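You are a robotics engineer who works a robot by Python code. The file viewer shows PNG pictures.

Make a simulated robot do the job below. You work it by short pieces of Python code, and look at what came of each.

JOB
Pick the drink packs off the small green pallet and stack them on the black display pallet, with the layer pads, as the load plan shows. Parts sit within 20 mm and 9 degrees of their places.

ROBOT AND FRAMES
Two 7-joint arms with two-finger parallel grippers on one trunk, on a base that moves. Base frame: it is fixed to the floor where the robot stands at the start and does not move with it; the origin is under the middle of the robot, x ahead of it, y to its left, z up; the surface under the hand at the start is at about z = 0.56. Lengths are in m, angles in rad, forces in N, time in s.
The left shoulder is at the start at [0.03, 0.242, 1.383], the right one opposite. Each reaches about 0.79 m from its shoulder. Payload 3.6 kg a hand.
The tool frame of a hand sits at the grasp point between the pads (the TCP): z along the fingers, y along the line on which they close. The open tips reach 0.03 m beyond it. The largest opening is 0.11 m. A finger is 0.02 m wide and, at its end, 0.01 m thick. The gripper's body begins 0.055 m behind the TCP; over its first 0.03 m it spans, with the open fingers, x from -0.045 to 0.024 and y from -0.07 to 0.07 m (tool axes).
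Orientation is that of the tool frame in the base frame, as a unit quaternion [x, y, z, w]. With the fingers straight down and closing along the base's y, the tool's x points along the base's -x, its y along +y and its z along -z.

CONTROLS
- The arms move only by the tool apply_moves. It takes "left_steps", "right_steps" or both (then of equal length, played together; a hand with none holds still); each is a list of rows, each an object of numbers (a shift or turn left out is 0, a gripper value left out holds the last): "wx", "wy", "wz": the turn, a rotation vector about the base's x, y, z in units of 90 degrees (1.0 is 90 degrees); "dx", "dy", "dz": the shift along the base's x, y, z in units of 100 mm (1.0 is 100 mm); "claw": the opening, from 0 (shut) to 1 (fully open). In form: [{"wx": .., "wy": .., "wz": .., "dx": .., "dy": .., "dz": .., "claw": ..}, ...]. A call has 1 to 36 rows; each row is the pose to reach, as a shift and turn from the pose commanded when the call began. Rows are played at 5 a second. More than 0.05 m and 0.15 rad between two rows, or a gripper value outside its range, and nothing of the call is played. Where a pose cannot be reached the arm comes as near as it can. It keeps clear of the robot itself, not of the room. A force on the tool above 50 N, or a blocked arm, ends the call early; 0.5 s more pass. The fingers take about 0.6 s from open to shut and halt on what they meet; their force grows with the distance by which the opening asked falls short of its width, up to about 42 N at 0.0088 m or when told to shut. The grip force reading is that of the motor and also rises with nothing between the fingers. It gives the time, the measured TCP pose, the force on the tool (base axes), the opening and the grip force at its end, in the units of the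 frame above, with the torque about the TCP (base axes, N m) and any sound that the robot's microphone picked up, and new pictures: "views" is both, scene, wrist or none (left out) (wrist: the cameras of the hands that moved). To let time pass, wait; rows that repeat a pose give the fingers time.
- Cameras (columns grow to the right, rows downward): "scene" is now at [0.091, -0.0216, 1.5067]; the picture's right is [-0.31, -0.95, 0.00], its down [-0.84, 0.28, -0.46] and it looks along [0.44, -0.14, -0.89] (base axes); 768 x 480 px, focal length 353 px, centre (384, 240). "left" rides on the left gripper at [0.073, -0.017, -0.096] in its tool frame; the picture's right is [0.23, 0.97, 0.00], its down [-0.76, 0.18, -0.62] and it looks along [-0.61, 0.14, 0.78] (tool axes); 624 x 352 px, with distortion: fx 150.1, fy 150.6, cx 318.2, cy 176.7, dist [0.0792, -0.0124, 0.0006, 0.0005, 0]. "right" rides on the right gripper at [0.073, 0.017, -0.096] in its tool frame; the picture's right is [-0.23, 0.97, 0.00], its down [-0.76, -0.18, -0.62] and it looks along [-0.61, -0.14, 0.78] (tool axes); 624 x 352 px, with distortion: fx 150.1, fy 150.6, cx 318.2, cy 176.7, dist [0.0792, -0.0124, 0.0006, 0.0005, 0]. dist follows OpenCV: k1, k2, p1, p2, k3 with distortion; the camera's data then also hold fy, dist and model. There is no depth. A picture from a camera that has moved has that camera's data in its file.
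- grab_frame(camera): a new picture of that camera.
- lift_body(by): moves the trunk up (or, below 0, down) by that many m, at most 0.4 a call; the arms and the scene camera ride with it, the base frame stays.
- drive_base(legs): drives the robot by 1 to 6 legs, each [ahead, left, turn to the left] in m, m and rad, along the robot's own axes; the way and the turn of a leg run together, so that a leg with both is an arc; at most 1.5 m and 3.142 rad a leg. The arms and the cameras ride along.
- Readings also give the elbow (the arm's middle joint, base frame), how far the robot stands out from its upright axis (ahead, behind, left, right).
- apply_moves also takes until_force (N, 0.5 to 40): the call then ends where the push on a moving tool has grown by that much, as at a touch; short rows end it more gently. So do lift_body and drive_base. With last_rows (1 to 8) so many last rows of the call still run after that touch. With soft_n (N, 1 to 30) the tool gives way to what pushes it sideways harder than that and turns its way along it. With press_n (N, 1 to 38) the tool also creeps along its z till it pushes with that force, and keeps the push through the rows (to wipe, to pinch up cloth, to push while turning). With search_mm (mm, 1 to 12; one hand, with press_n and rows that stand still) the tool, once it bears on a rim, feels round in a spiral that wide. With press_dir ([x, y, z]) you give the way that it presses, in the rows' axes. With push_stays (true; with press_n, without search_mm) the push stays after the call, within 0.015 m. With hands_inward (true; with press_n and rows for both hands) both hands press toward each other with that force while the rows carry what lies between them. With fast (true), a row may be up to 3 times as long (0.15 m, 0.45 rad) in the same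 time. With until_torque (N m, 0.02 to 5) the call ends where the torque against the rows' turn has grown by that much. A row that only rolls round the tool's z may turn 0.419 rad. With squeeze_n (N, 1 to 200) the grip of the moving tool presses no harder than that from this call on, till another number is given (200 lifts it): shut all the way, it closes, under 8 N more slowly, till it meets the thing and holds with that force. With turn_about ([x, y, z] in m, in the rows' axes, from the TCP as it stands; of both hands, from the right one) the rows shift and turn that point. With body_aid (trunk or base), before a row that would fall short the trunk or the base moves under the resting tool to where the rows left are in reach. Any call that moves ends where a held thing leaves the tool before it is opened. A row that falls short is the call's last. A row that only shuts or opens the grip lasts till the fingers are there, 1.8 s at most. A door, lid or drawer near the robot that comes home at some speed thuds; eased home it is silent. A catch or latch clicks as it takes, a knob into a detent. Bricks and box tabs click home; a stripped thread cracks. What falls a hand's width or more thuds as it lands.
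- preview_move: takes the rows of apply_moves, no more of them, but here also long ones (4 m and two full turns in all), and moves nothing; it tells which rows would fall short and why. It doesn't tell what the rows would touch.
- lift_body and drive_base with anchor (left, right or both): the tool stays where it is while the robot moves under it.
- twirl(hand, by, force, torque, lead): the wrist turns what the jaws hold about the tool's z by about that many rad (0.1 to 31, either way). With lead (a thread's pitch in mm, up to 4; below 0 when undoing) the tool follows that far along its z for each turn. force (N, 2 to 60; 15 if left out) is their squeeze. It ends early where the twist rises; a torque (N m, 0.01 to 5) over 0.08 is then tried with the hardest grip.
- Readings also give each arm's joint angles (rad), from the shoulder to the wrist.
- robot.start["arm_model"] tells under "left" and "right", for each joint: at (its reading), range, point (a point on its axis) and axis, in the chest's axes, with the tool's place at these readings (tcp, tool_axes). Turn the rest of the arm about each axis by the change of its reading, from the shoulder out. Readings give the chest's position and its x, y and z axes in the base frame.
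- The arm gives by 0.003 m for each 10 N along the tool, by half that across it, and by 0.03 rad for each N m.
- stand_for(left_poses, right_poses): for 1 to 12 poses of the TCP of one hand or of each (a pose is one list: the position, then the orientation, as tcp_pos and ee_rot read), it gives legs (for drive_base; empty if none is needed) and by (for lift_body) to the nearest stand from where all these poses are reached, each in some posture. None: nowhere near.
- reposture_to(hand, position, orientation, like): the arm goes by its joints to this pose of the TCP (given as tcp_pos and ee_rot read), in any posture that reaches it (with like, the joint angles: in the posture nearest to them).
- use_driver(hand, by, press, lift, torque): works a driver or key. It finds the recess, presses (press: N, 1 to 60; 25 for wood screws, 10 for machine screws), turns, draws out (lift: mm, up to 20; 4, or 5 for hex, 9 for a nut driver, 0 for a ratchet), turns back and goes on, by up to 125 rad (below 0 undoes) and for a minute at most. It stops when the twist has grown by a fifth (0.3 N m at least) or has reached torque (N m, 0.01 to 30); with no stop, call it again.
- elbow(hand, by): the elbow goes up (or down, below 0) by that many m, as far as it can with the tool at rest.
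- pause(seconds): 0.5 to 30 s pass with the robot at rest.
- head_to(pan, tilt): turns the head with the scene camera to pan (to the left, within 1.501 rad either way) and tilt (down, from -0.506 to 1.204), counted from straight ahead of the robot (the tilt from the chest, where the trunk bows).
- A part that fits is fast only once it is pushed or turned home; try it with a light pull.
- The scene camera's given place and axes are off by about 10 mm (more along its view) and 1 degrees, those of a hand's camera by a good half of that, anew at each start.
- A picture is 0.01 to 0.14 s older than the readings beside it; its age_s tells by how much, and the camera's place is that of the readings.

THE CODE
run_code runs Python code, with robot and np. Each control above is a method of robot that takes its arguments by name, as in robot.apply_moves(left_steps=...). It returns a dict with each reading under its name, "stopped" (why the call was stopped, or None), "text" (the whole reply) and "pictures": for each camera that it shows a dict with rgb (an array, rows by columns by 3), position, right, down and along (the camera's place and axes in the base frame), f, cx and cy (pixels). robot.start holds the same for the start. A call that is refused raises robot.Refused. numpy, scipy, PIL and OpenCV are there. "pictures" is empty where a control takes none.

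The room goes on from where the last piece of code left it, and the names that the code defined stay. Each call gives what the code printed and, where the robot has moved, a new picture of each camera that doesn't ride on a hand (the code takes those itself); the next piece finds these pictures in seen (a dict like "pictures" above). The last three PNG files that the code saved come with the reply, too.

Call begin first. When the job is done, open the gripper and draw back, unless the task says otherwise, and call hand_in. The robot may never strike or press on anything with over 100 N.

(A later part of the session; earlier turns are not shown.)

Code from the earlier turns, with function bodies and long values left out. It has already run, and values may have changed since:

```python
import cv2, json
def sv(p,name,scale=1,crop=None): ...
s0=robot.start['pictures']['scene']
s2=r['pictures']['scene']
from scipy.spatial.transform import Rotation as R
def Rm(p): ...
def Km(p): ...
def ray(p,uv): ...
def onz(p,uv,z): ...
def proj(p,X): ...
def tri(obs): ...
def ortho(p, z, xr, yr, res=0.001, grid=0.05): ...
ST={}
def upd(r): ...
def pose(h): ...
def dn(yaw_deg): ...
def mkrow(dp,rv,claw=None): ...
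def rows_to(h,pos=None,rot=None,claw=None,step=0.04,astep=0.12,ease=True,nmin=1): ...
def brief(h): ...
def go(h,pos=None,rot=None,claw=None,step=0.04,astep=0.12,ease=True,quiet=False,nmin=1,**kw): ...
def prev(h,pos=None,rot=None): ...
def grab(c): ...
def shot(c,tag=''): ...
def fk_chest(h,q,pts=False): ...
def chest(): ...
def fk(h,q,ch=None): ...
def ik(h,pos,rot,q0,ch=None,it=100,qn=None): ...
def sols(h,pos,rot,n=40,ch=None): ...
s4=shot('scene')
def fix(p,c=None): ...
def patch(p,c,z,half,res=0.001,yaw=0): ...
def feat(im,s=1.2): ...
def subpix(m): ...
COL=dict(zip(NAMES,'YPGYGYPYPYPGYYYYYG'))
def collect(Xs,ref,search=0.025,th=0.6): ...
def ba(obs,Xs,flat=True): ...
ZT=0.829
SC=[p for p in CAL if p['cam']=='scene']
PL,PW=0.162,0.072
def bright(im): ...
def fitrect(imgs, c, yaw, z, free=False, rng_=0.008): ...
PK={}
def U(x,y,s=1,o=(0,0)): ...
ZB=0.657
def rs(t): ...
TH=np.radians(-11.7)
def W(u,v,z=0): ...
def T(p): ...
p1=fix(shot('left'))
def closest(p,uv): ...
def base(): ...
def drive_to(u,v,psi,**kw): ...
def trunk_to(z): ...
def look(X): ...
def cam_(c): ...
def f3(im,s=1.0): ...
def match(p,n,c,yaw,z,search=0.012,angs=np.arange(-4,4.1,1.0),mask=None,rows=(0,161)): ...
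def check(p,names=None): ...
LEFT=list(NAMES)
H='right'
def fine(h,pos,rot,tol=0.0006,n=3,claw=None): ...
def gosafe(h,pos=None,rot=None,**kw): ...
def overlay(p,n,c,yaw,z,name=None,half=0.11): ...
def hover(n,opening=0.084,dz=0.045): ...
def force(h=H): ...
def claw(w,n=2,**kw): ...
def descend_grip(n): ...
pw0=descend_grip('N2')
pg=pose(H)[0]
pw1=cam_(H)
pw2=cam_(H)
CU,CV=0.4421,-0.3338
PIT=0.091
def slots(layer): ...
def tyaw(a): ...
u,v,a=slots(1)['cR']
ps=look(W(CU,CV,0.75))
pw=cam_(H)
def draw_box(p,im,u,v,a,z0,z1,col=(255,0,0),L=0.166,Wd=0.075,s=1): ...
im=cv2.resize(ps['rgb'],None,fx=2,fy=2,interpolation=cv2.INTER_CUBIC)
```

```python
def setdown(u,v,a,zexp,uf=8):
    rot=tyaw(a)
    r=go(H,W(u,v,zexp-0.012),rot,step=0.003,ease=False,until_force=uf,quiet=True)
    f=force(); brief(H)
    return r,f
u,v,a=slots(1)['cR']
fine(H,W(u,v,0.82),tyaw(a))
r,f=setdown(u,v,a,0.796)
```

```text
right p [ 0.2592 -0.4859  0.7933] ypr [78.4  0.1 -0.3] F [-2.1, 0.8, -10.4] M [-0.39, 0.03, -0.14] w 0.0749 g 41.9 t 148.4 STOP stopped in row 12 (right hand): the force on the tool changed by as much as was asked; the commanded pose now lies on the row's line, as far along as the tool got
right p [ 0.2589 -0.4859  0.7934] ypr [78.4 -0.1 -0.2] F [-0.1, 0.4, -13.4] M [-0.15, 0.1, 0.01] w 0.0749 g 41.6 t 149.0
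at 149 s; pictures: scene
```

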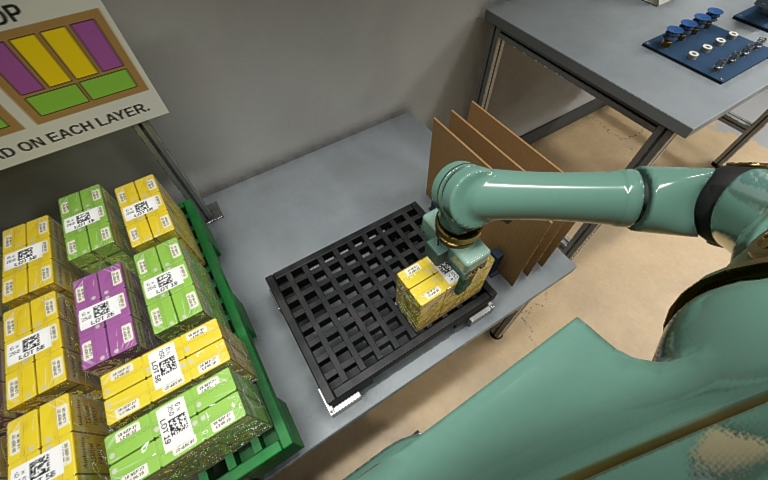

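```python
def rel(d,n=2,claw=None,rv=(0,0,0),**kw):
    return upd(robot.apply_moves(**{H+'_steps':[mkrow(np.array(d)*(i+1)/n,np.array(rv)*(i+1)/n,claw) for i in range(n)]},**kw))
def settle(target=-6,maxn=4):
    f=force()
    for i in range(maxn):
        if f[2]>target: break
        rel([0,0,-0.0012],1); f=force(); print('  settle',pose(H)[0][2],f)
    return f
settle(); brief(H)
claw(0.080,3); print(force()); brief(H)
p0=pose(H)[0]
go(H,p0+[0,0,0.05],step=0.012)
pw=cam_(H); sv(overlay(pw,'N2',W(u,v)[:2],TH+np.radians(a),0.789),'a.png')
```

```text
settle 0.7933 [  1.   -0.1 -11.1]
  settle 0.7932 [ 0.2  1.1 -9.5]
  settle 0.7932 [-0.2 -2.  -4.8]
right p [ 0.2588 -0.4862  0.7932] ypr [78.2 -0.1 -0.2] F [-0.2, -2.0, -4.8] M [-0.18, 0.14, -0.02] w 0.0749 g 42.1 t 152.4 
[ 0.  -0.3 -0.1]
right p [ 0.2588 -0.4857  0.7936] ypr [78.2 -0.1 -0.2] F [0.0, -0.3, -0.1] M [-0.01, -0.04, 0.03] w 0.0797 g 0.1 t 154.5 
right p [ 0.259  -0.4824  0.8404] ypr [78.2 -0.1 -0.2] F [0.1, 0.0, -0.4] M [0.0, -0.01, 0.0] w 0.0797 g 0.0 t 156.3
at 156 s; pictures: scene, a.png
```

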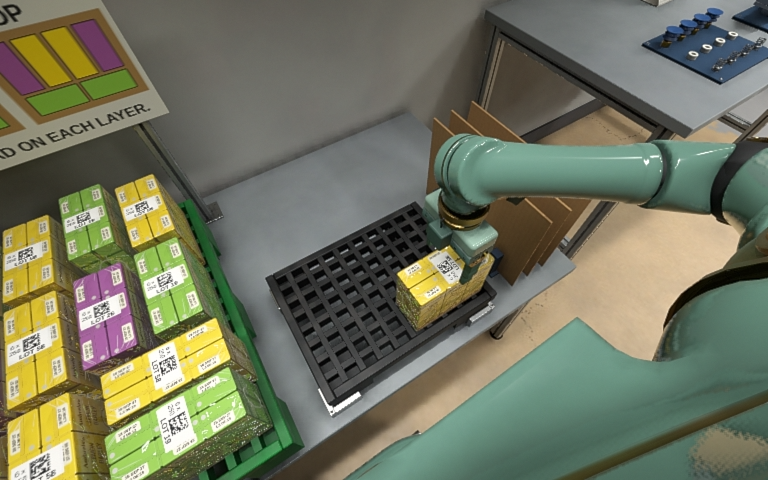

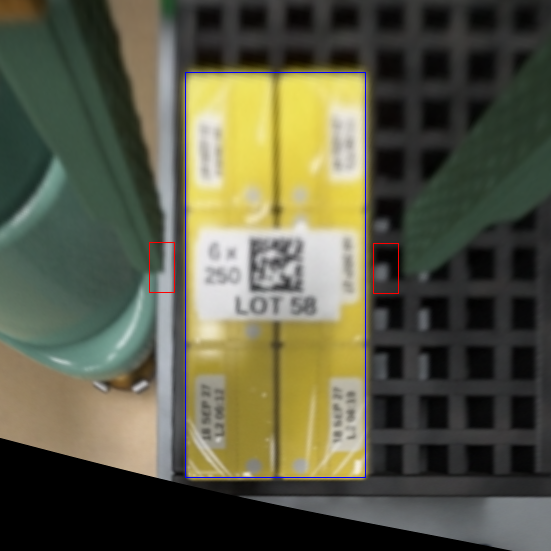

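```python
def f3(im,s=1.0):
    g=np.log(im.astype(np.float32).min(2)*0.5+im.astype(np.float32).mean(2)*0.5+8)
    return np.ascontiguousarray(cv2.GaussianBlur(g,(0,0),s)-cv2.GaussianBlur(g,(0,0),5))
def inbase(a,l,z):
    x,y,h=ST['robot x, y, heading']; return np.array([x+np.cos(h)*a-np.sin(h)*l,y+np.sin(h)*a+np.cos(h)*l,z])
def up_to(z,step=0.035):
    p=pose(H)[0]
    if p[2]<z-0.003: gosafe(H,np.r_[p[:2],z],step=step,quiet=True)
def tuck(z,yaw=None):
    up_to(z); h=np.degrees(ST['robot x, y, heading'][2])
    gosafe(H,inbase(0.40,-0.26,z),dn(h if yaw is None else h+yaw),quiet=True)
def stand_for_pack(n):
    u,v,_=T(PK[n][0])
    if u>0.65: return (0.03,v+0.13,30),1.17
    if u>0.5: return (0.01,v+0.20,0),1.21
    return (0.0,v+0.14,0),1.21
def locate(n):
    ps=look(np.r_[PK[n][0],ZT]); c,y,s=match(ps,n,*PK[n],ZT,0.02)
    print(n,'scene says',np.round(T(c-PK[n][0])[:2]*1000,1),round(np.degrees(y-PK[n][1]),2),round(s,2))
    return c,y,s,ps
def approach(n,zs,opening=0.085):
    (bu,bv,psi),zt=stand_for_pack(n)
    tuck(zs); drive_to(bu,bv,psi)
    if ST['stopped']: raise RuntimeError(ST['stopped'])
    if abs(ST['chest position'][2]-zt)>0.02:
        dz=zt-ST['chest position'][2]
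        if pose(H)[0][2]+dz<0.95: up_to(0.95-dz)
        trunk_to(zt)
    c,y,s,ps=locate(n)
    if s>0.75 and np.linalg.norm(c-PK[n][0])>0.0015: PK[n]=(c,y); print('updated')
    pw=hover(n,opening)
    if ST[H+'_elbow'][2]<0.97: raise RuntimeError('elbow low')
    return pw
def grip_lift(n,zs):
    descend_grip(n)
    w=ST[H+'_gripper_width']
    if not 0.072<w<0.078: raise RuntimeError('width')
    pg=pose(H)[0]; c,y=PK[n]
    r=go(H,np.r_[c,pg[2]+0.03],dn(np.degrees(y)),step=0.012,quiet=True); f=force(); brief(H)
    if not -19<f[2]<-14: raise RuntimeError('weight')
    LEFT.remove(n)
    gosafe(H,np.r_[c,1.0],dn(np.degrees(y)),step=0.03,quiet=True)
    tuck(zs)
PLACED={}
def place(n,layer,key,zc,zs,zt,bv=-0.12):
    # zc: TCP height at contact; zs: carrying height
    u,v,a=slots(layer)[key]
    if abs(ST['chest position'][2]-zt)>0.02 and zt>ST['chest position'][2]: trunk_to(zt)
    up_to(zs)
    drive_to(0.0,bv,0)
    if ST['stopped']: raise RuntimeError(ST['stopped'])
    look(W(CU,CV,zc-0.04))
    rot=tyaw(a)
    gosafe(H,W(u,v,zs),rot,quiet=True); fine(H,W(u,v,zs),rot,tol=0.001)
    f=force()
    if not -19<f[2]<-14: raise RuntimeError('weight')
    if zs>zc+0.16: gosafe(H,W(u,v,zc+0.15),rot,step=0.02,quiet=True); fine(H,W(u,v,zc+0.15),rot,tol=0.001)
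    r=go(H,W(u,v,zc+0.02),rot,step=0.01,until_force=6,quiet=True)
    if r['stopped']: raise RuntimeError('early touch')
    fine(H,W(u,v,zc+0.018),rot)
    r,f=setdown(u,v,a,zc)
    z=pose(H)[0][2]
    if not r['stopped'] or abs(z-zc)>0.005: raise RuntimeError('contact height %f'%z)
    release(n,layer,key,zc)
def release(n,layer,key,zc):
    u,v,a=slots(layer)[key]; rot=tyaw(a)
    settle(-7,3); claw(0.080,3); brief(H)
    r=rel([0,0,0.05],6,until_force=8); brief(H)
    if r['stopped']: raise RuntimeError('caught')
    PLACED[(layer,key)]=n
    pw=cam_(H); sv(overlay(pw,n,W(u,v)[:2],TH+np.radians(a),zc-0.004),'a.png')
PLACED[(1,'cR')]='N2'
pw=approach('N1',1.02); sv(overlay(pw,'N1',*PK['N1'],ZT),'b.png')
grip_lift('N1',1.02)
place('N1',1,'cL',0.7933,1.02,1.21)
```

```text
base [ 0.0004  0.6161 -0.2748] t 166.8 
N1 scene says [0.7 0.9] -0.06 0.64
right p [0.4713 0.3868 0.8739] ypr [-12.9  -0.3   0.3] F [-0.3, 0.6, 1.2] M [0.03, 0.0, -0.02] w 0.0849 g 0.0 t 174.4 
elbow [0.2771 0.2016 1.0572] [1.059, 0.668, -1.316, 2.051, 1.726, -2.014, 1.981]
wrist says [0.9 0. ] -1.22 0.54
right p [0.4718 0.3858 0.8337] ypr [-13.4   0.    0. ] F [0.8, 0.0, 0.7] M [0.01, 0.02, -0.02] w 0.0849 g 0.1 t 176.6 
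right p [0.4727 0.3867 0.8335] ypr [-13.3   0.1  -0.1] F [1.9, 2.1, -0.1] M [0.12, -0.41, 0.07] w 0.0746 g 42.1 t 178.0 
right p [0.4698 0.3858 0.862 ] ypr [-13.4   0.2   0.1] F [-0.3, 0.0, -16.1] M [-0.01, -0.01, -0.02] w 0.0746 g 42.0 t 180.1 
base [-0.0018 -0.112  -0.3894] t 189.0 
right p [ 0.2942 -0.3108  0.7932] ypr [78.4  0.2 -0.1] F [0.5, -0.7, -15.2] M [0.05, -0.05, -0.01] w 0.0746 g 42.0 t 211.1 STOP stopped in row 9 (right hand): the force on the tool changed by as much as was asked; the commanded pose now lies on the row's line, as far along as the tool got
right p [ 0.2927 -0.3105  0.7933] ypr [78.4  0.2 -0.1] F [0.3, 0.1, -16.0] M [0.0, -0.05, 0.0] w 0.0746 g 42.8 t 211.7 
  settle 0.7938 [ -0.3  -0.2 -13.4]
  settle 0.7938 [-1.1 -0.5 -9.6]
  settle 0.7938 [-2.2  0.3 -5.4]
right p [ 0.2953 -0.3102  0.7939] ypr [78.6  0.1 -0.2] F [0.4, 0.0, -0.5] M [-0.01, 0.0, 0.02] w 0.0798 g 0.1 t 217.1 
right p [ 0.2946 -0.3109  0.84  ] ypr [78.6  0.2 -0. ] F [0.1, -0.3, 0.5] M [-0.02, -0.01, -0.02] w 0.0798 g 0.1 t 220.2
at 220 s; pictures: scene, b.png, a.png
```

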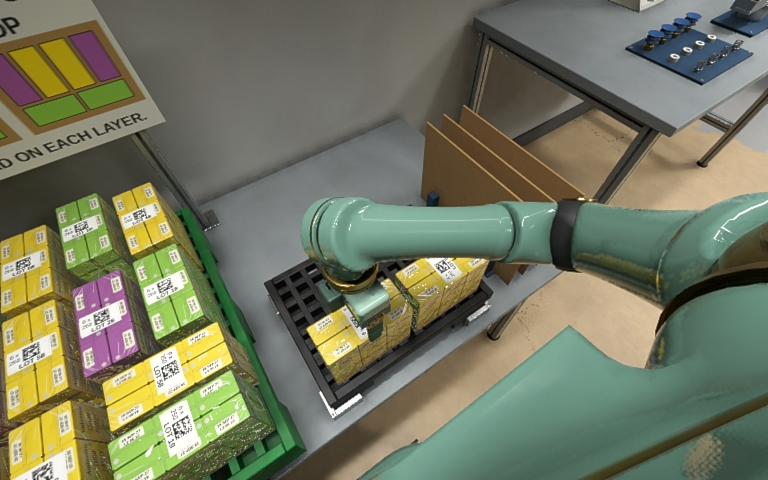

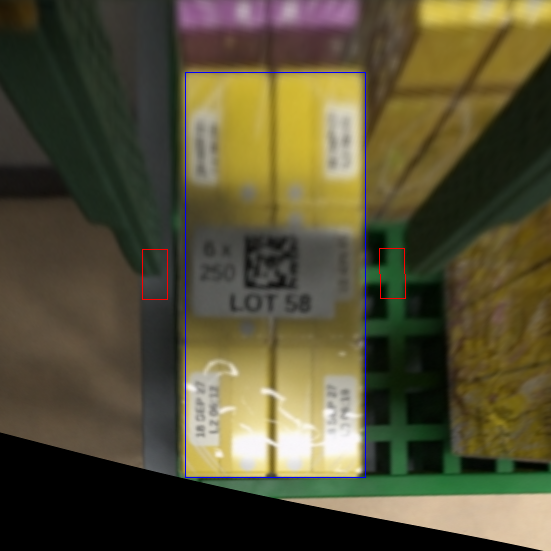

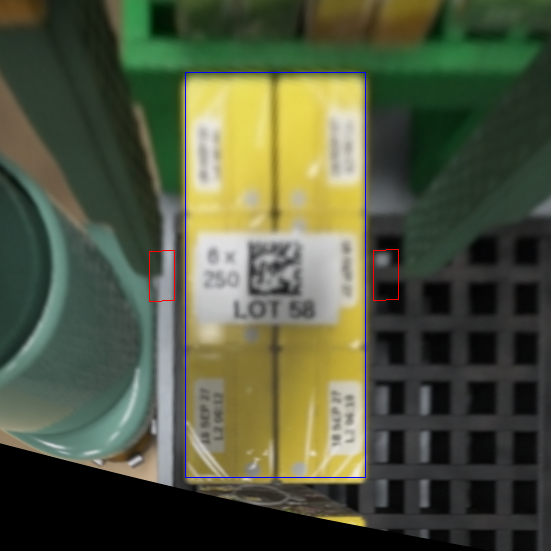

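```python
print('leg foot',T(onz(fix(s4),(264,352),0.0)), T(onz(fix(s0),(243,386),0.0)))
print('wheel',[onz(p1,U(*uv,2.5),0.05) for uv in[(745,130),(775,150),(788,198),(600,180),(588,210)]])
print(ST['stands out'],ST['chest position'],ST['chest axes'],base())
def chest_at(bu,bv,psi,z):
    # bow and lean interpolated from two readings
    lean=np.interp(z,[1.1,1.21,1.385],[0.19,0.127,0.029]); off=np.interp(z,[1.1,1.21,1.385],[0.07,0.048,0.01])
    h=TH+np.radians(psi); C=(R.from_euler('z',h)*R.from_euler('y',lean)).as_matrix()
    return W(bu,bv,z)+np.array([np.cos(h),np.sin(h),0])*off,C
q0=[1.0,0.5,-1.2,1.3,1.6,-1.9,2.0]
for st in[(0.0,0.55,30,1.17),(0.0,0.50,35,1.17),(0.02,0.45,40,1.17),(0.0,0.55,40,1.17)]:
    ch=chest_at(*st); q,e=ik(H,np.r_[PK['F1'][0],0.832],tyaw(0),q0,ch); P=fk(H,q,ch)[2]
    print(st,np.round(q,2),round(e,4),'sh',T(P[1]),'el',T(P[3]),np.linalg.norm(P[5]-P[1]))
```

```text
leg foot [0.3169 0.5622 0.    ] [0.3173 0.5627 0.    ]
wheel [array([0.0698, 0.2322, 0.05  ]), array([0.1378, 0.2131, 0.05  ]), array([0.1835, 0.1228, 0.05  ]), array([-0.2725,  0.0369,  0.05  ]), array([-0.3257, -0.0526,  0.05  ])]
[0.412, 0.286, 0.521, 0.455] [0.0204, -0.1189, 1.2111] [[0.9694, -0.2101, -0.1271], [0.2118, 0.9773, -0.0001], [0.1242, -0.0268, 0.9919]] (np.float64(-0.0017892213853112268), np.float64(-0.11168329636447137), np.float64(-0.38940947726037073))
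(0.0, 0.55, 30, 1.17) [ 1.26  0.62 -0.95  0.67  1.63 -1.78  1.04] 0.0001 sh [0.1862 0.3782 1.1673] el [0.4809 0.3618 1.0623] 0.5855820095862938
(0.0, 0.5, 35, 1.17) [ 1.22  0.68 -0.94  0.77  1.66 -1.8   1.15] 0.0 sh [0.2004 0.345  1.1673] el [0.4941 0.3334 1.0588] 0.5783701499691055
(0.02, 0.45, 40, 1.17) [ 1.14  0.79 -0.95  0.99  1.71 -1.82  1.36] 0.0001 sh [0.2332 0.3131 1.1673] el [0.5238 0.2883 1.053 ] 0.5558128119315119
(0.0, 0.55, 40, 1.17) [ 1.06  0.98 -0.9   1.    1.77 -1.76  1.16] 0.0001 sh [0.2132 0.4131 1.1673] el [0.4966 0.33   1.0628] 0.5550825140020131
at 220 s; pictures: none, as the robot has not moved
```

```python
def stand_for_pack(n):
    u,v,_=T(PK[n][0])
    if u>0.65: return (0.02 if v>0.3 else 0.03,min(0.45,v+0.06),40),1.19
    if u>0.5: return (0.01 if v<0.3 else 0.0,v+0.17,0),1.21
    return (0.0,v+0.14,0),1.21
pw=approach('F1',1.02); sv(overlay(pw,'F1',*PK['F1'],ZT),'b.png')
```

```text
base [ 0.0273  0.4536 38.9728] t 231.6 
chest [0.161, 0.4642, 1.1925] [0.8811, 0.4508, -0.1431] 
F1 scene says [ 3.8 -5.9] -0.17 0.25
right p [0.8255 0.3102 0.8739] ypr [-10.9   0.    0.2] F [0.6, 0.8, 0.0] M [0.01, 0.02, -0.02] w 0.0846 g 0.1 t 241.3 
elbow [0.5354 0.2813 1.1228] [1.388, 0.848, -1.405, 1.011, 1.937, -1.658, 1.319]
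wrist says [ 2.7 -0.2] -0.75 0.54
at 241 s; pictures: scene, b.png
```

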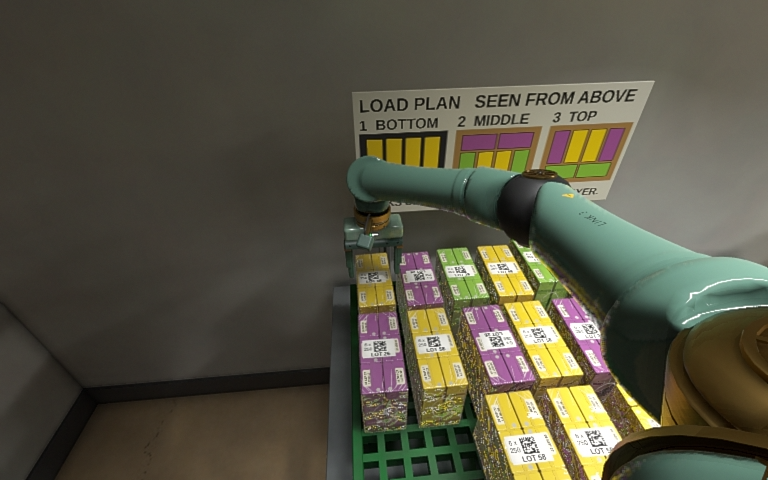

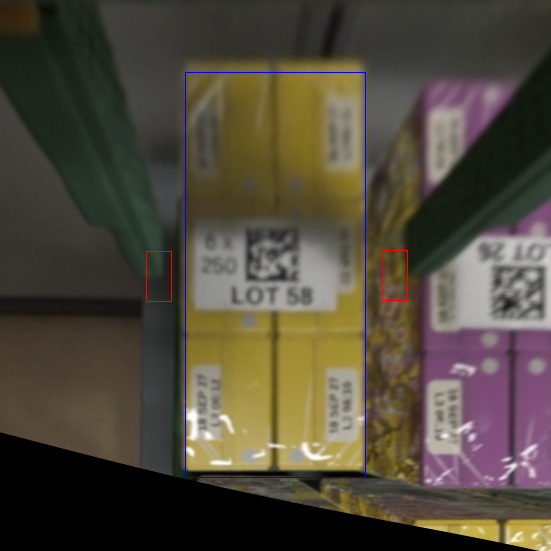

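```python
def along_fix(n,pw):
    c,y=PK[n]; cm,ym,s=match(pw,n,c,y,ZT,rows=(40,161)); e=np.array([np.cos(y),np.sin(y)]); d=(cm-c)@e
    lat=(cm-c)@np.array([-e[1],e[0]])
    if s>0.4 and abs(d)<0.007 and abs(lat)<0.003: PK[n]=(c+e*d,y)
    elif s>0.4: raise RuntimeError('pack not where expected %f %f'%(d,lat))
    else: print('no wrist match')
along_fix('F1',pw)
grip_lift('F1',1.02)
place('F1',1,'l4',0.7933,1.02,1.21,bv=-0.16)
```

```text
right p [0.8277 0.3119 0.8323] ypr [-11.5   0.2  -0.3] F [0.4, -0.2, -0.1] M [0.01, 0.0, -0.02] w 0.0846 g 0.0 t 243.6 
right p [0.8276 0.3117 0.8324] ypr [-11.4   0.2  -0.3] F [-1.5, 0.4, 0.5] M [-0.1, -0.18, -0.05] w 0.0747 g 41.6 t 245.1 
right p [0.8287 0.3116 0.8612] ypr [-10.9  -0.1   0. ] F [0.2, -0.4, -15.2] M [-0.04, 0.0, 0.0] w 0.0746 g 41.5 t 247.7 
base [-0.0005 -0.1788  0.1263] t 258.4 
right p [ 0.3813 -0.5593  0.7914] ypr [-11.5   0.2   0.1] F [0.7, 0.0, -16.0] M [0.01, -0.01, 0.0] w 0.0746 g 42.0 t 279.5 STOP stopped in row 10 (right hand): the force on the tool changed by as much as was asked; the commanded pose now lies on the row's line, as far along as the tool got
right p [ 0.3813 -0.5591  0.7914] ypr [-11.4   0.2   0.1] F [1.1, 0.6, -13.1] M [-0.17, -0.04, 0.03] w 0.0746 g 41.7 t 280.1 
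  settle 0.7913 [  0.5   0.3 -10.1]
  settle 0.7923 [ 0.9  0.4 -6.2]
right p [ 0.3813 -0.5587  0.7921] ypr [-11.4   0.    0.2] F [-0.1, -0.7, 0.2] M [0.01, -0.01, 0.02] w 0.0796 g 0.1 t 284.9 
right p [ 0.3816 -0.5599  0.8385] ypr [-11.4  -0.1   0.2] F [-0.4, 0.5, -0.4] M [0.01, 0.01, 0.02] w 0.0796 g 0.0 t 287.2
at 287 s; pictures: scene, a.png
```

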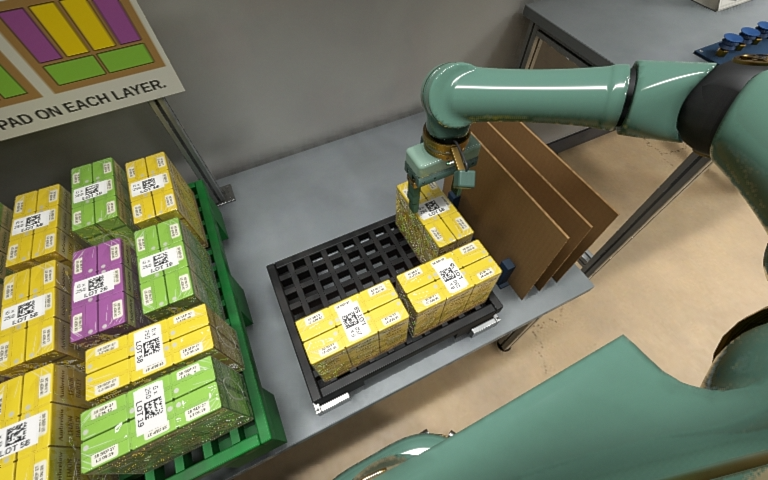

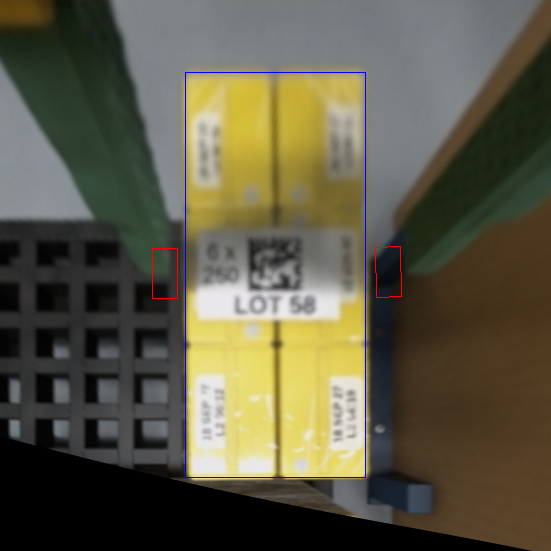

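```python
def do(n,layer,key,zc,zs,zt,bv=-0.16):
    pw=approach(n,1.02 if layer==1 else zs); sv(overlay(pw,n,*PK[n],ZT),'b.png')
    along_fix(n,pw); grip_lift(n,1.02); place(n,layer,key,zc,zs,zt,bv)
do('F4',1,'l3',0.7925,1.02,1.21)
```

```text
base [ 0.0281  0.2485 39.6603] t 295.4 
F4 scene says [ 0.6 -0. ] -0.09 0.67
right p [0.7659 0.0299 0.8731] ypr [-13.   -0.   -0.1] F [0.2, -0.4, -0.6] M [0.01, 0.03, 0.02] w 0.0845 g 0.0 t 303.9 
elbow [0.53   0.0006 1.13  ] [1.335, 1.107, -1.414, 1.227, 1.95, -1.6, 1.307]
wrist says [ 1.1 -1.4] -0.5 0.52
right p [0.768  0.0296 0.832 ] ypr [-13.4   0.    0. ] F [-0.1, 1.3, -0.3] M [0.0, -0.03, -0.01] w 0.0845 g 0.0 t 306.2 
right p [0.7682 0.03   0.8322] ypr [-13.4   0.    0. ] F [-1.0, -0.4, -0.1] M [-0.06, 0.36, -0.01] w 0.0746 g 42.0 t 307.5 
right p [0.767  0.0297 0.8625] ypr [-13.4   0.1  -0. ] F [-0.3, 0.2, -15.6] M [0.02, -0.01, -0.01] w 0.0746 g 42.6 t 310.3 
base [ 0.003  -0.1565 -0.1029] t 320.6 
right p [ 0.3986 -0.4716  0.792 ] ypr [-11.6   0.    0. ] F [0.1, -0.9, -12.9] M [-0.02, -0.15, -0.03] w 0.0746 g 42.0 t 340.3 STOP stopped in row 9 (right hand): the force on the tool changed by as much as was asked; the commanded pose now lies on the row's line, as far along as the tool got
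right p [ 0.399  -0.4713  0.792 ] ypr [-11.6   0.    0. ] F [0.2, 1.1, -14.3] M [-0.06, 0.16, 0.01] w 0.0746 g 41.7 t 340.9 
  settle 0.792 [ -1.   -0.2 -14.6]
  settle 0.7917 [  1.3  -0.4 -12. ]
  settle 0.7923 [ 2.  -0.6 -3.3]
right p [ 0.4008 -0.4702  0.7914] ypr [-11.6   0.    0.5] F [-0.1, 0.2, 0.4] M [0.01, -0.04, -0.04] w 0.0796 g 0.2 t 346.9 
right p [ 0.4003 -0.4704  0.8388] ypr [-11.6  -0.1   0.5] F [-1.2, -0.5, -0.5] M [0.01, -0.02, 0.02] w 0.0796 g 0.1 t 349.3
at 349 s; pictures: scene, b.png, a.png
```

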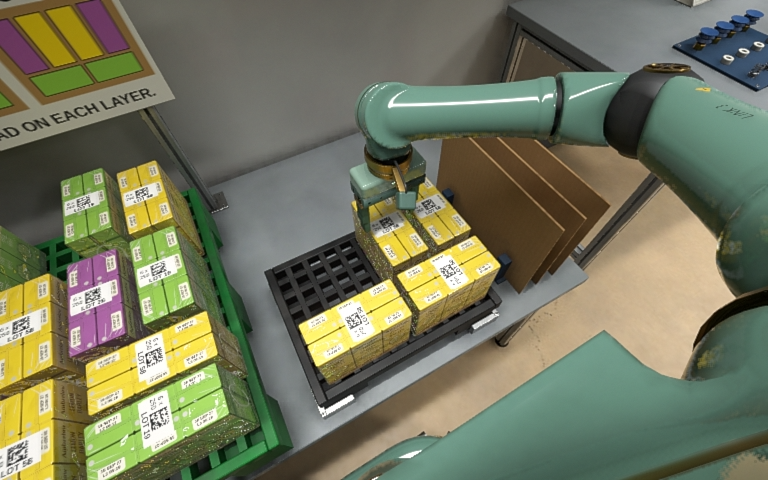

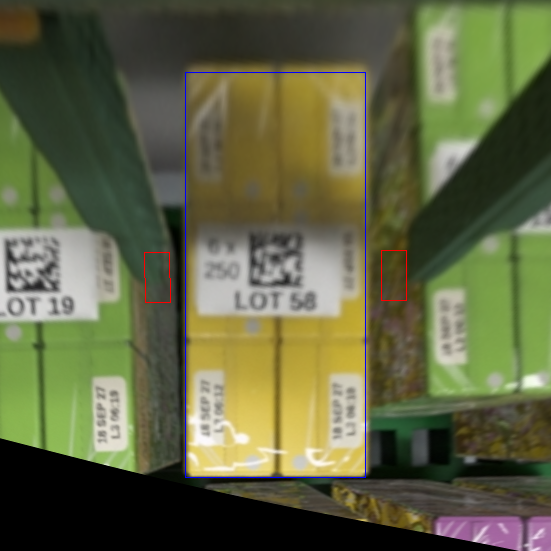

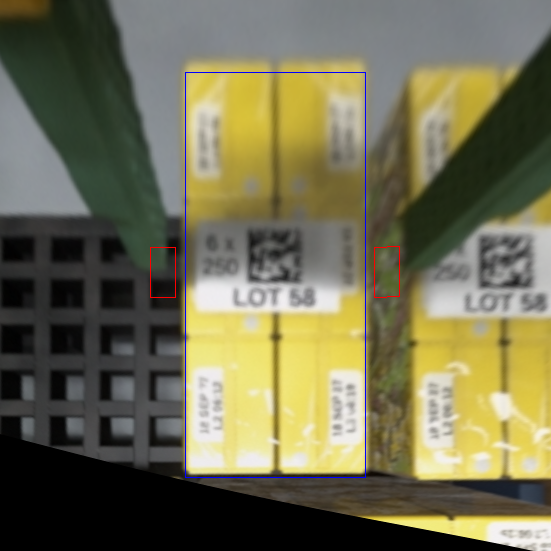

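```python
do('F6',1,'l2',0.7925,1.02,1.21,bv=-0.12)
do('M2',1,'l1',0.7925,1.02,1.21,bv=-0.08)
```

```text
base [ 0.0277  0.0478 40.0041] t 356.2 
F6 scene says [ 0.2 -0. ] -0.09 0.77
right p [ 0.7254 -0.1573  0.8736] ypr [-10.7  -0.2   0.1] F [0.2, -0.5, 0.4] M [-0.02, 0.03, -0.02] w 0.0848 g 0.0 t 364.3 
elbow [ 0.5271 -0.1934  1.1321] [1.323, 1.112, -1.389, 1.227, 1.944, -1.609, 1.276]
wrist says [ 1.3 -0. ] -0.53 0.61
right p [ 0.7273 -0.1595  0.8312] ypr [-10.9   0.    0. ] F [0.8, -0.1, 0.6] M [0.01, 0.01, -0.06] w 0.0848 g 0.1 t 366.5 
right p [ 0.7272 -0.1596  0.8315] ypr [-10.9  -0.   -0.1] F [-2.0, 1.4, 0.3] M [-0.12, 0.07, 0.0] w 0.0747 g 42.0 t 367.9 
right p [ 0.7313 -0.1568  0.8613] ypr [-11.    0.1  -0.1] F [-0.1, 0.0, -15.9] M [-0.01, 0.0, -0.02] w 0.0747 g 41.8 t 370.4 
base [-0.0008 -0.1139 -0.3894] t 378.9 
right p [ 0.4189 -0.3801  0.7893] ypr [-11.3   0.    0. ] F [-1.3, -1.2, -12.7] M [0.01, 0.27, 0.06] w 0.0747 g 42.2 t 400.0 STOP stopped in row 9 (right hand): the force on the tool changed by as much as was asked; the commanded pose now lies on the row's line, as far along as the tool got
right p [ 0.4193 -0.381   0.7908] ypr [-11.3   0.    0. ] F [-0.3, 0.4, -13.9] M [0.0, -0.21, -0.02] w 0.0747 g 42.5 t 400.6 
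  settle 0.7914 [  0.4  -1.6 -11.8]
  settle 0.7908 [-1.6  1.9 -7.5]
  settle 0.7908 [-0.5 -2.2 -1.7]
right p [ 0.4185 -0.382   0.7925] ypr [-11.3  -0.1   0. ] F [0.0, -0.6, -0.4] M [0.01, 0.01, -0.02] w 0.0796 g 0.1 t 406.7 
right p [ 0.4189 -0.3801  0.8362] ypr [-11.4  -0.2   0. ] F [0.2, -0.3, -0.7] M [-0.06, -0.03, -0.02] w 0.0796 g 0.1 t 409.2 
base [-0.0009  0.5426  0.1263] t 417.7 
chest [0.1529, 0.523, 1.2107] [0.9712, -0.201, -0.1283] 
M2 scene says [0.5 0.4] -0.15 0.68
right p [0.6293 0.254  0.8742] ypr [-11.4  -0.3  -0.2] F [0.8, 0.2, -0.2] M [0.0, -0.01, 0.03] w 0.0848 g 0.1 t 426.5 
elbow [0.3464 0.1948 1.1232] [1.407, 0.433, -1.546, 1.213, 1.85, -1.662, 1.292]
wrist says [ 1.2 -0.8] -0.83 0.6
right p [0.6305 0.2554 0.832 ] ypr [-10.9   0.1   0.2] F [-0.3, -0.3, 0.4] M [0.0, -0.01, 0.02] w 0.0848 g 0.2 t 428.8 
right p [0.6301 0.2553 0.8318] ypr [-10.8   0.1   0.1] F [0.1, 2.1, 1.1] M [0.09, 0.34, 0.05] w 0.0747 g 42.1 t 430.2 
right p [0.6292 0.2537 0.8611] ypr [-10.8   0.1   0.2] F [0.8, -1.0, -15.8] M [-0.01, 0.02, 0.01] w 0.0747 g 41.7 t 432.8 
base [-0.0052 -0.0809 -0.3321] t 441.3 
right p [ 0.4363 -0.2902  0.7919] ypr [-11.4   0.2  -0.1] F [0.1, 0.2, -14.0] M [0.01, -0.05, 0.0] w 0.0747 g 41.9 t 462.1 STOP stopped in row 9 (right hand): the force on the tool changed by as much as was asked; the commanded pose now lies on the row's line, as far along as the tool got
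right p [ 0.4365 -0.2903  0.792 ] ypr [-11.4   0.2  -0.1] F [0.4, -0.5, -16.2] M [0.01, -0.02, 0.02] w 0.0747 g 42.1 t 462.7 
  settle 0.7918 [  1.3  -1.2 -10.2]
  settle 0.7917 [-0.8 -1.3 -7.8]
  settle 0.7917 [ 0.1 -1.8 -1.6]
right p [ 0.435  -0.2908  0.7919] ypr [-11.6  -0.3  -0.3] F [0.0, -0.2, -0.6] M [0.01, 0.03, 0.0] w 0.0796 g 0.1 t 468.9 
right p [ 0.4386 -0.2918  0.8394] ypr [-11.6  -0.4  -0.3] F [0.9, 0.5, 0.4] M [0.02, 0.04, 0.02] w 0.0796 g 0.1 t 471.3
at 471 s; pictures: scene, b.png, a.png
```

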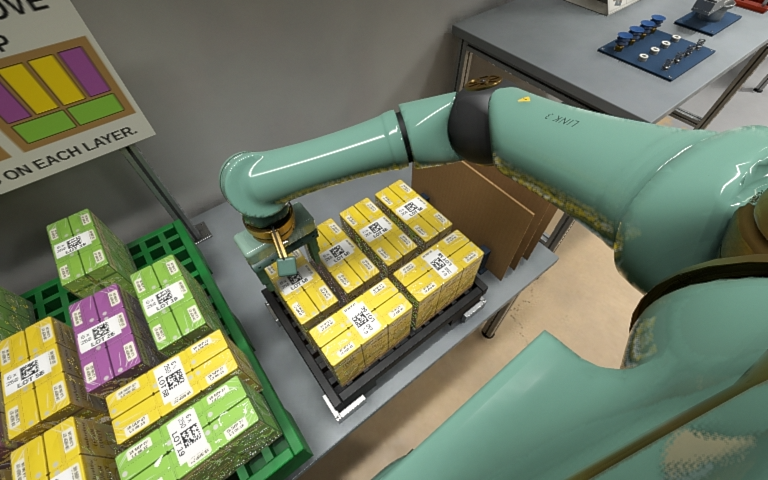

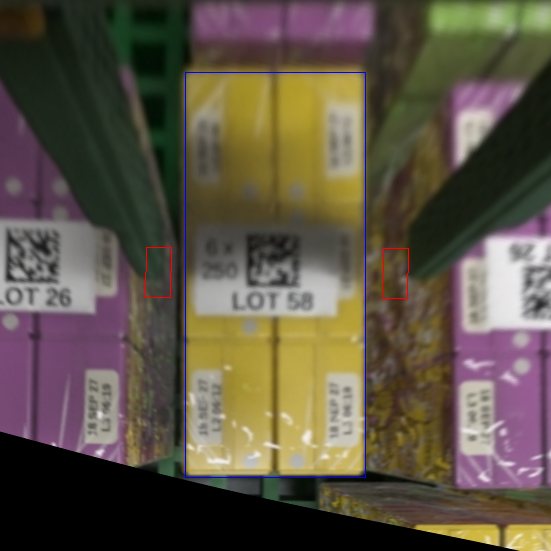

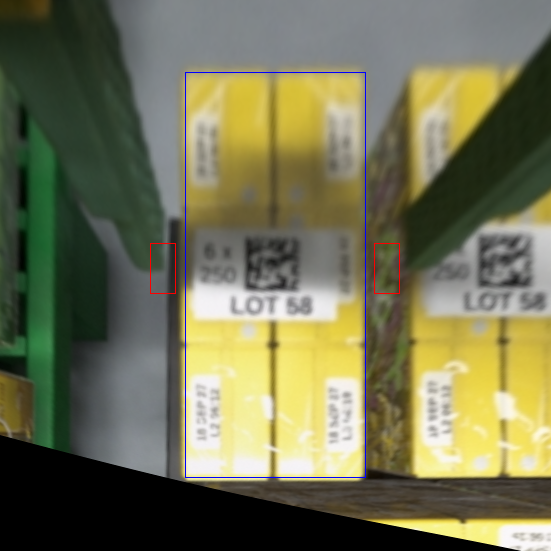

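```python
print('floor pallet',[T(onz(p1,U(*uv,2.5),0.14))[:2] for uv in[(450,445),(75,278),(330,350)]],'line',T(onz(p1,U(548,365,2.5),0))[:2])
print('other table corner',tri([(fix(s2),U(1367,417,2)),(fix(s0),(768,170))])[0], [T(onz(fix(s2),U(1367,417,2),z)) for z in(0.56,0.75)])
def survey(layer,z,name='a.png'):
    ps=look(W(CU,CV,z))
    for k,(u,v,a) in slots(layer).items():
        if (layer,k) in PLACED:
            n=PLACED[(layer,k)]; best=None
            c,y,s=match(ps,n,W(u,v)[:2],TH+np.radians(a),z,0.015)
            print(k,n,COL[n],np.round((T(c)[:2]-[u,v])*1000,1),round(np.degrees(y-TH)-a,1),round(s,2))
    sv(topview(ps,z),name); return ps
def topview(ps,z,half=0.26):
    res=0.0006; im=patch(ps,W(CU,CV)[:2],z,half,res,TH).copy(); k=im.shape[0]//2
    cv2.rectangle(im,(int(k-0.175/res),int(k-0.125/res)),(int(k+0.175/res),int(k+0.125/res)),(255,0,0),1)
    return im
up_to(1.0); gosafe(H,W(0.3,-0.5,1.1),tyaw(0))
drive_to(0.0,-0.33,0)
ps=survey(1,0.789)
ps2=look(W(0.48,-0.62,0.75)); sv(ps2,'b.png',2)
```

```text
floor pallet [array([-1.1518, -2.1211]), array([-1.832 , -1.1337]), array([-1.2482, -1.1918])] line [-0.5522 -1.0734]
other table corner [ 0.0947 -0.0256  1.5229] [array([ 0.3943, -1.4471,  0.56  ]), array([ 0.3369, -1.1684,  0.75  ])]
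right p [ 0.1931 -0.5506  1.099 ] ypr [-11.5   0.1   0.3] F [-0.1, -0.8, -0.3] M [-0.01, 0.0, 0.02] w 0.0796 g 0.0 t 475.9 
base [-0.0038 -0.3332 -0.4467] t 478.1 
cR N2 Y [ 0. -1.] 0.2 0.59
cL N1 Y [-0.2 -1.3] 0.3 0.51
l1 M2 Y [-0.9  0.1] -0.1 0.73
l2 F6 Y [0.6 0.6] 0.0 0.62
l3 F4 Y [ 0.7 -0.8] 0.3 0.65
l4 F1 Y [-1.8 -0.5] 0.4 0.67
at 482 s; pictures: scene, a.png, b.png
```

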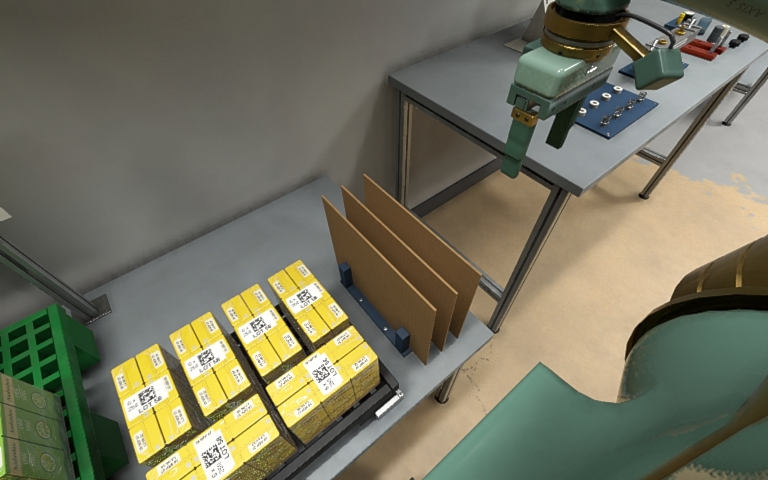

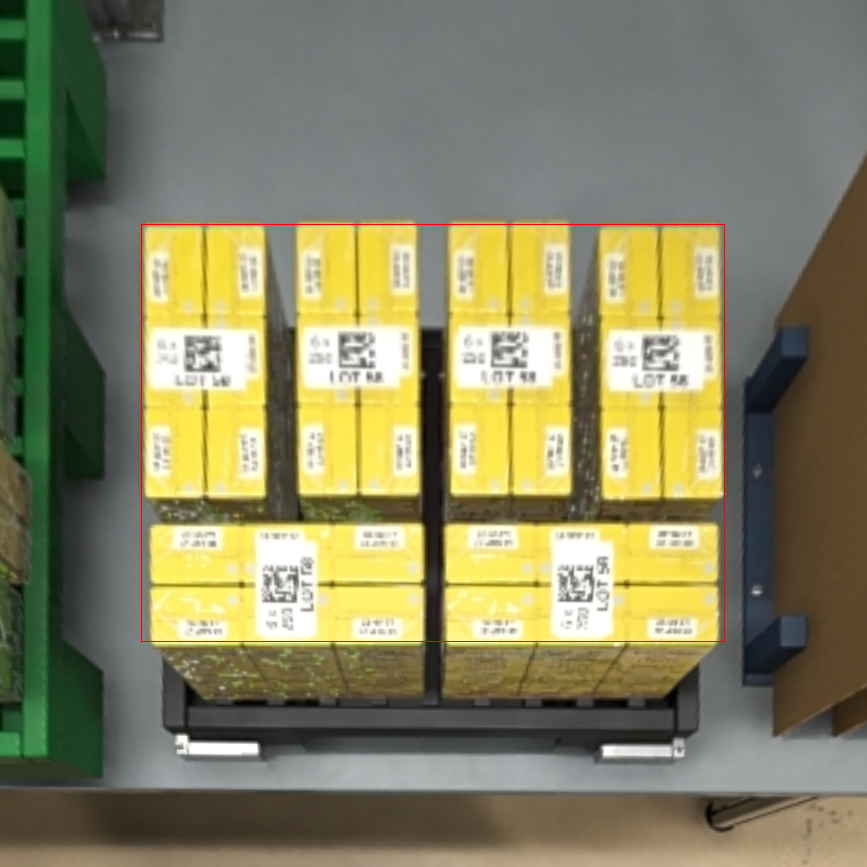

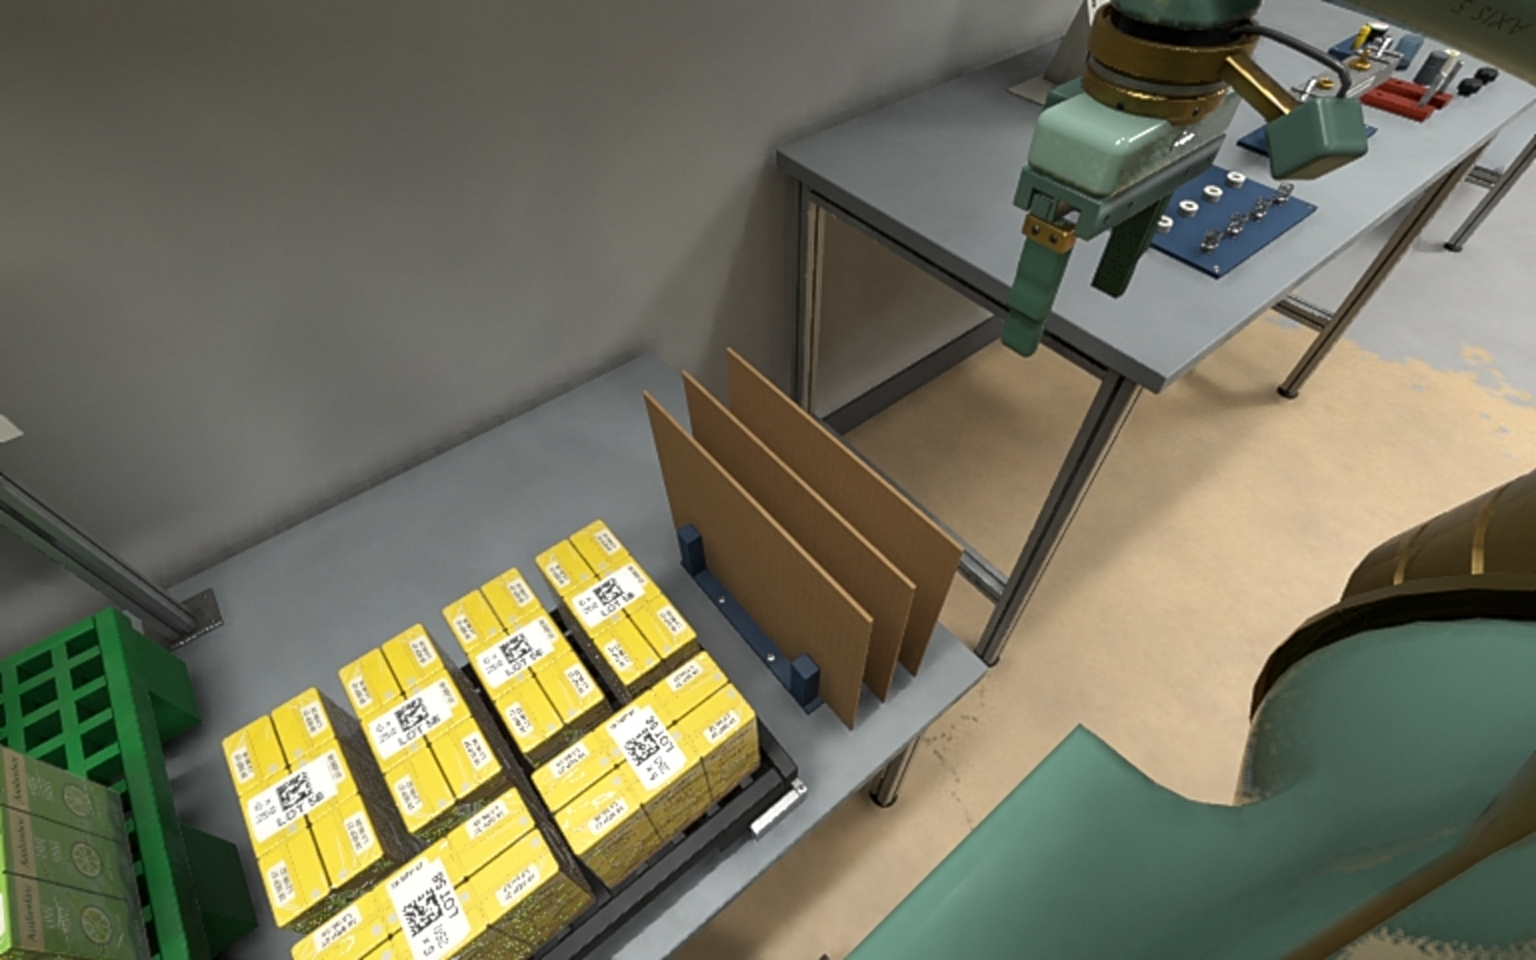

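```python
S=fix(SC[-1]); o=(360,100)
PADS=[]
for far,near,f0,n0 in[((645,393),(870,620),(745,85),(1061,526)),((684,371),(913,587),(813,68),(1141,503)),((729,349),(962,551),(894,49),(1234,477))]:
    a,e1=tri([(ps2,U(*far,2)),(S,U(*f0,4,o))]); b,e2=tri([(ps2,U(*near,2)),(S,U(*n0,4,o))])
    print(T(a),T(b),e1,e2); PADS.append((T(a),T(b)))
print('other table',T(tri([(fix(s2),U(1367,417,2)),(ps2,U(1166,378,2))])[0]))
pc=(PADS[0][0]+PADS[0][1])/2; print(pc)
gosafe(H,W(pc[0],pc[1],0.98),tyaw(0),claw=0.028/0.11)
gosafe(H,W(pc[0],pc[1],0.875),tyaw(0)); fine(H,W(pc[0],pc[1],0.875),tyaw(0)); upd(robot.pause(seconds=0.5)); brief(H); print(T(ST[H+'_elbow']))
pw=cam_(H); sv(pw,'a.png',2)
sv(overlay(pw,None,W(pc[0],pc[1])[:2],TH,0.825,half=0.15),'b.png')
```

```text
[ 0.6539 -0.6193  0.8262] [ 0.3061 -0.6162  0.8291] [array([-0.1, -0.5]), array([-0. ,  0.4])] [array([0., 0.]), array([ 0., -0.])]
[ 0.6559 -0.6711  0.8252] [ 0.3053 -0.6652  0.8302] [array([-0. , -0.1]), array([0. , 0.1])] [array([0., 0.]), array([ 0., -0.])]
[ 0.656  -0.7325  0.8235] [ 0.3045 -0.7255  0.8284] [array([-0.1, -0.3]), array([-0. ,  0.2])] [array([-0.1, -0.1]), array([0.1, 0.1])]
other table [ 0.321  -1.0861  0.8071]
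[ 0.48   -0.6178  0.8276]
right p [ 0.3445 -0.7003  0.9807] ypr [-11.5  -0.1  -0.1] F [-0.5, 0.1, 0.9] M [0.02, -0.02, -0.01] w 0.0287 g 0.0 t 484.4 
right p [ 0.3433 -0.7019  0.8733] ypr [-11.5  -0.1  -0.1] F [-0.2, -0.1, 0.0] M [0.03, -0.02, 0.0] w 0.0287 g 0.1 t 485.7 
right p [ 0.3454 -0.702   0.8742] ypr [-11.6  -0.3   0.3] F [-0.3, 0.5, -0.1] M [0.01, 0.01, -0.02] w 0.0287 g 0.0 t 488.5 
[ 0.2668 -0.7999  1.1439]
at 488 s; pictures: scene, a.png, b.png
```

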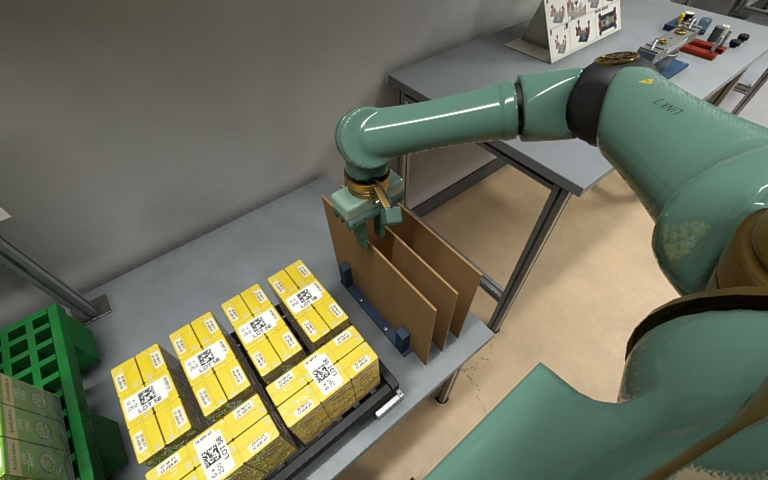

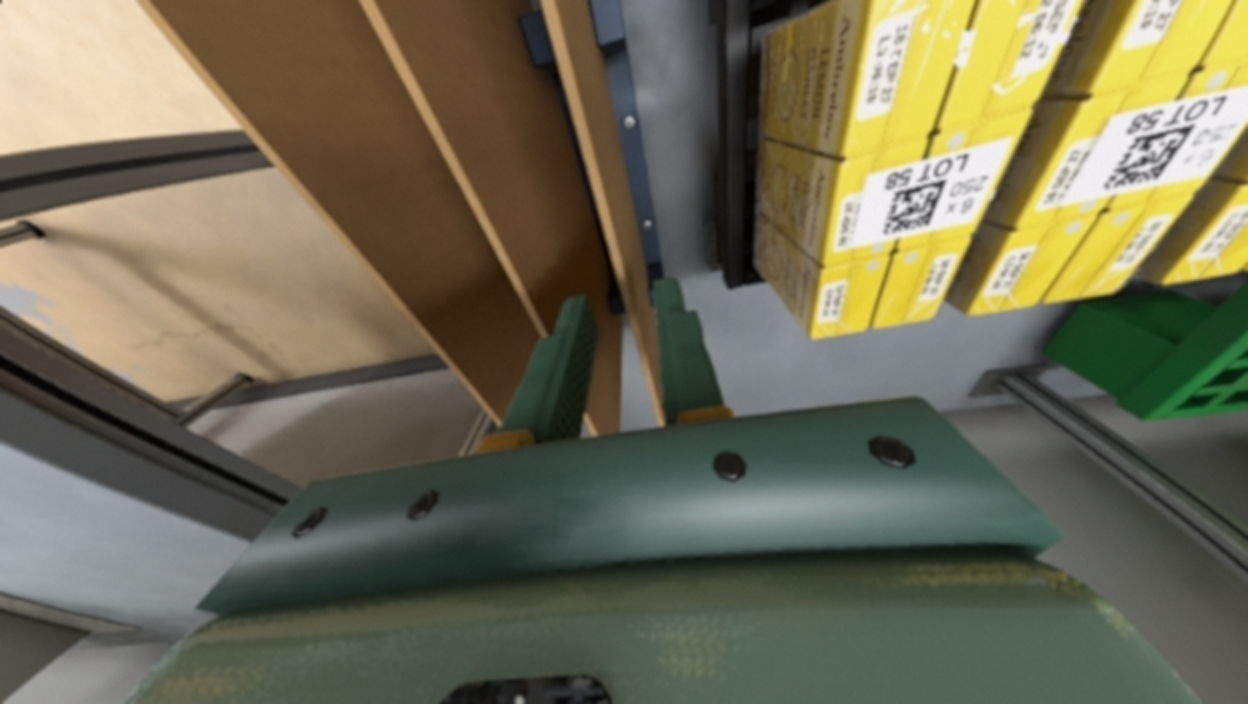

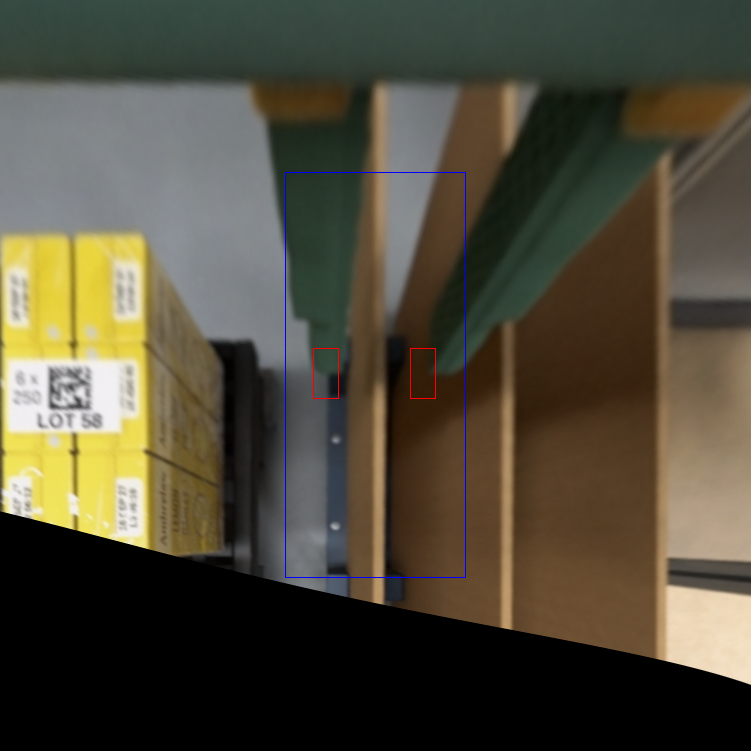

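```python
def pad_grip(pu,pv,ztop=0.825):
    r=go(H,W(pu,pv,ztop+0.009),tyaw(0),step=0.01,until_force=4)
    if r['stopped']: raise RuntimeError('touch')
    fine(H,W(pu,pv,ztop+0.009),tyaw(0),tol=0.001)
    claw(0,6,squeeze_n=28); print(force()); brief(H)
    g=pose(H)
    r=rel([0,0,0.10],10,until_force=8); print(force()); brief(H)
    if r['stopped']: raise RuntimeError('pad caught')
    return g
G1=pad_grip(0.4805,-0.6193)
gosafe(H,W(0.4805,-0.6193,1.12),tyaw(0),step=0.03); print(T(ST[H+'_elbow']),ST[H+'_joint angles'])
sv(look(W(0.48,-0.62,0.95)),'a.png',1.5)
```

```text
right p [ 0.344  -0.7036  0.8337] ypr [-11.6   0.1  -0.1] F [-0.2, -0.4, -0.4] M [-0.02, 0.0, 0.01] w 0.0287 g 0.0 t 490.6 
[ 1.3 -1.4  2.7]
right p [ 0.3447 -0.7034  0.8359] ypr [-12.    0.1  -0.5] F [1.3, -1.4, 2.7] M [-0.19, 0.19, -0.03] w 0.0031 g 25.9 t 494.1 
[-0.4  0.5 -0.6]
right p [ 0.3446 -0.704   0.9332] ypr [-12.2  -0.1  -0.1] F [-0.4, 0.5, -0.6] M [-0.01, -0.01, -0.02] w 0.0028 g 25.9 t 499.1 
right p [ 0.3444 -0.704   1.1197] ypr [-11.6  -0.2   0.1] F [-0.1, -0.7, -0.4] M [-0.01, 0.0, 0.0] w 0.0028 g 26.4 t 501.3 
[ 0.2628 -0.8075  1.2626] [1.958, 0.927, -1.597, 1.735, 2.489, -2.131, 1.545]
at 503 s; pictures: scene, a.png
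```

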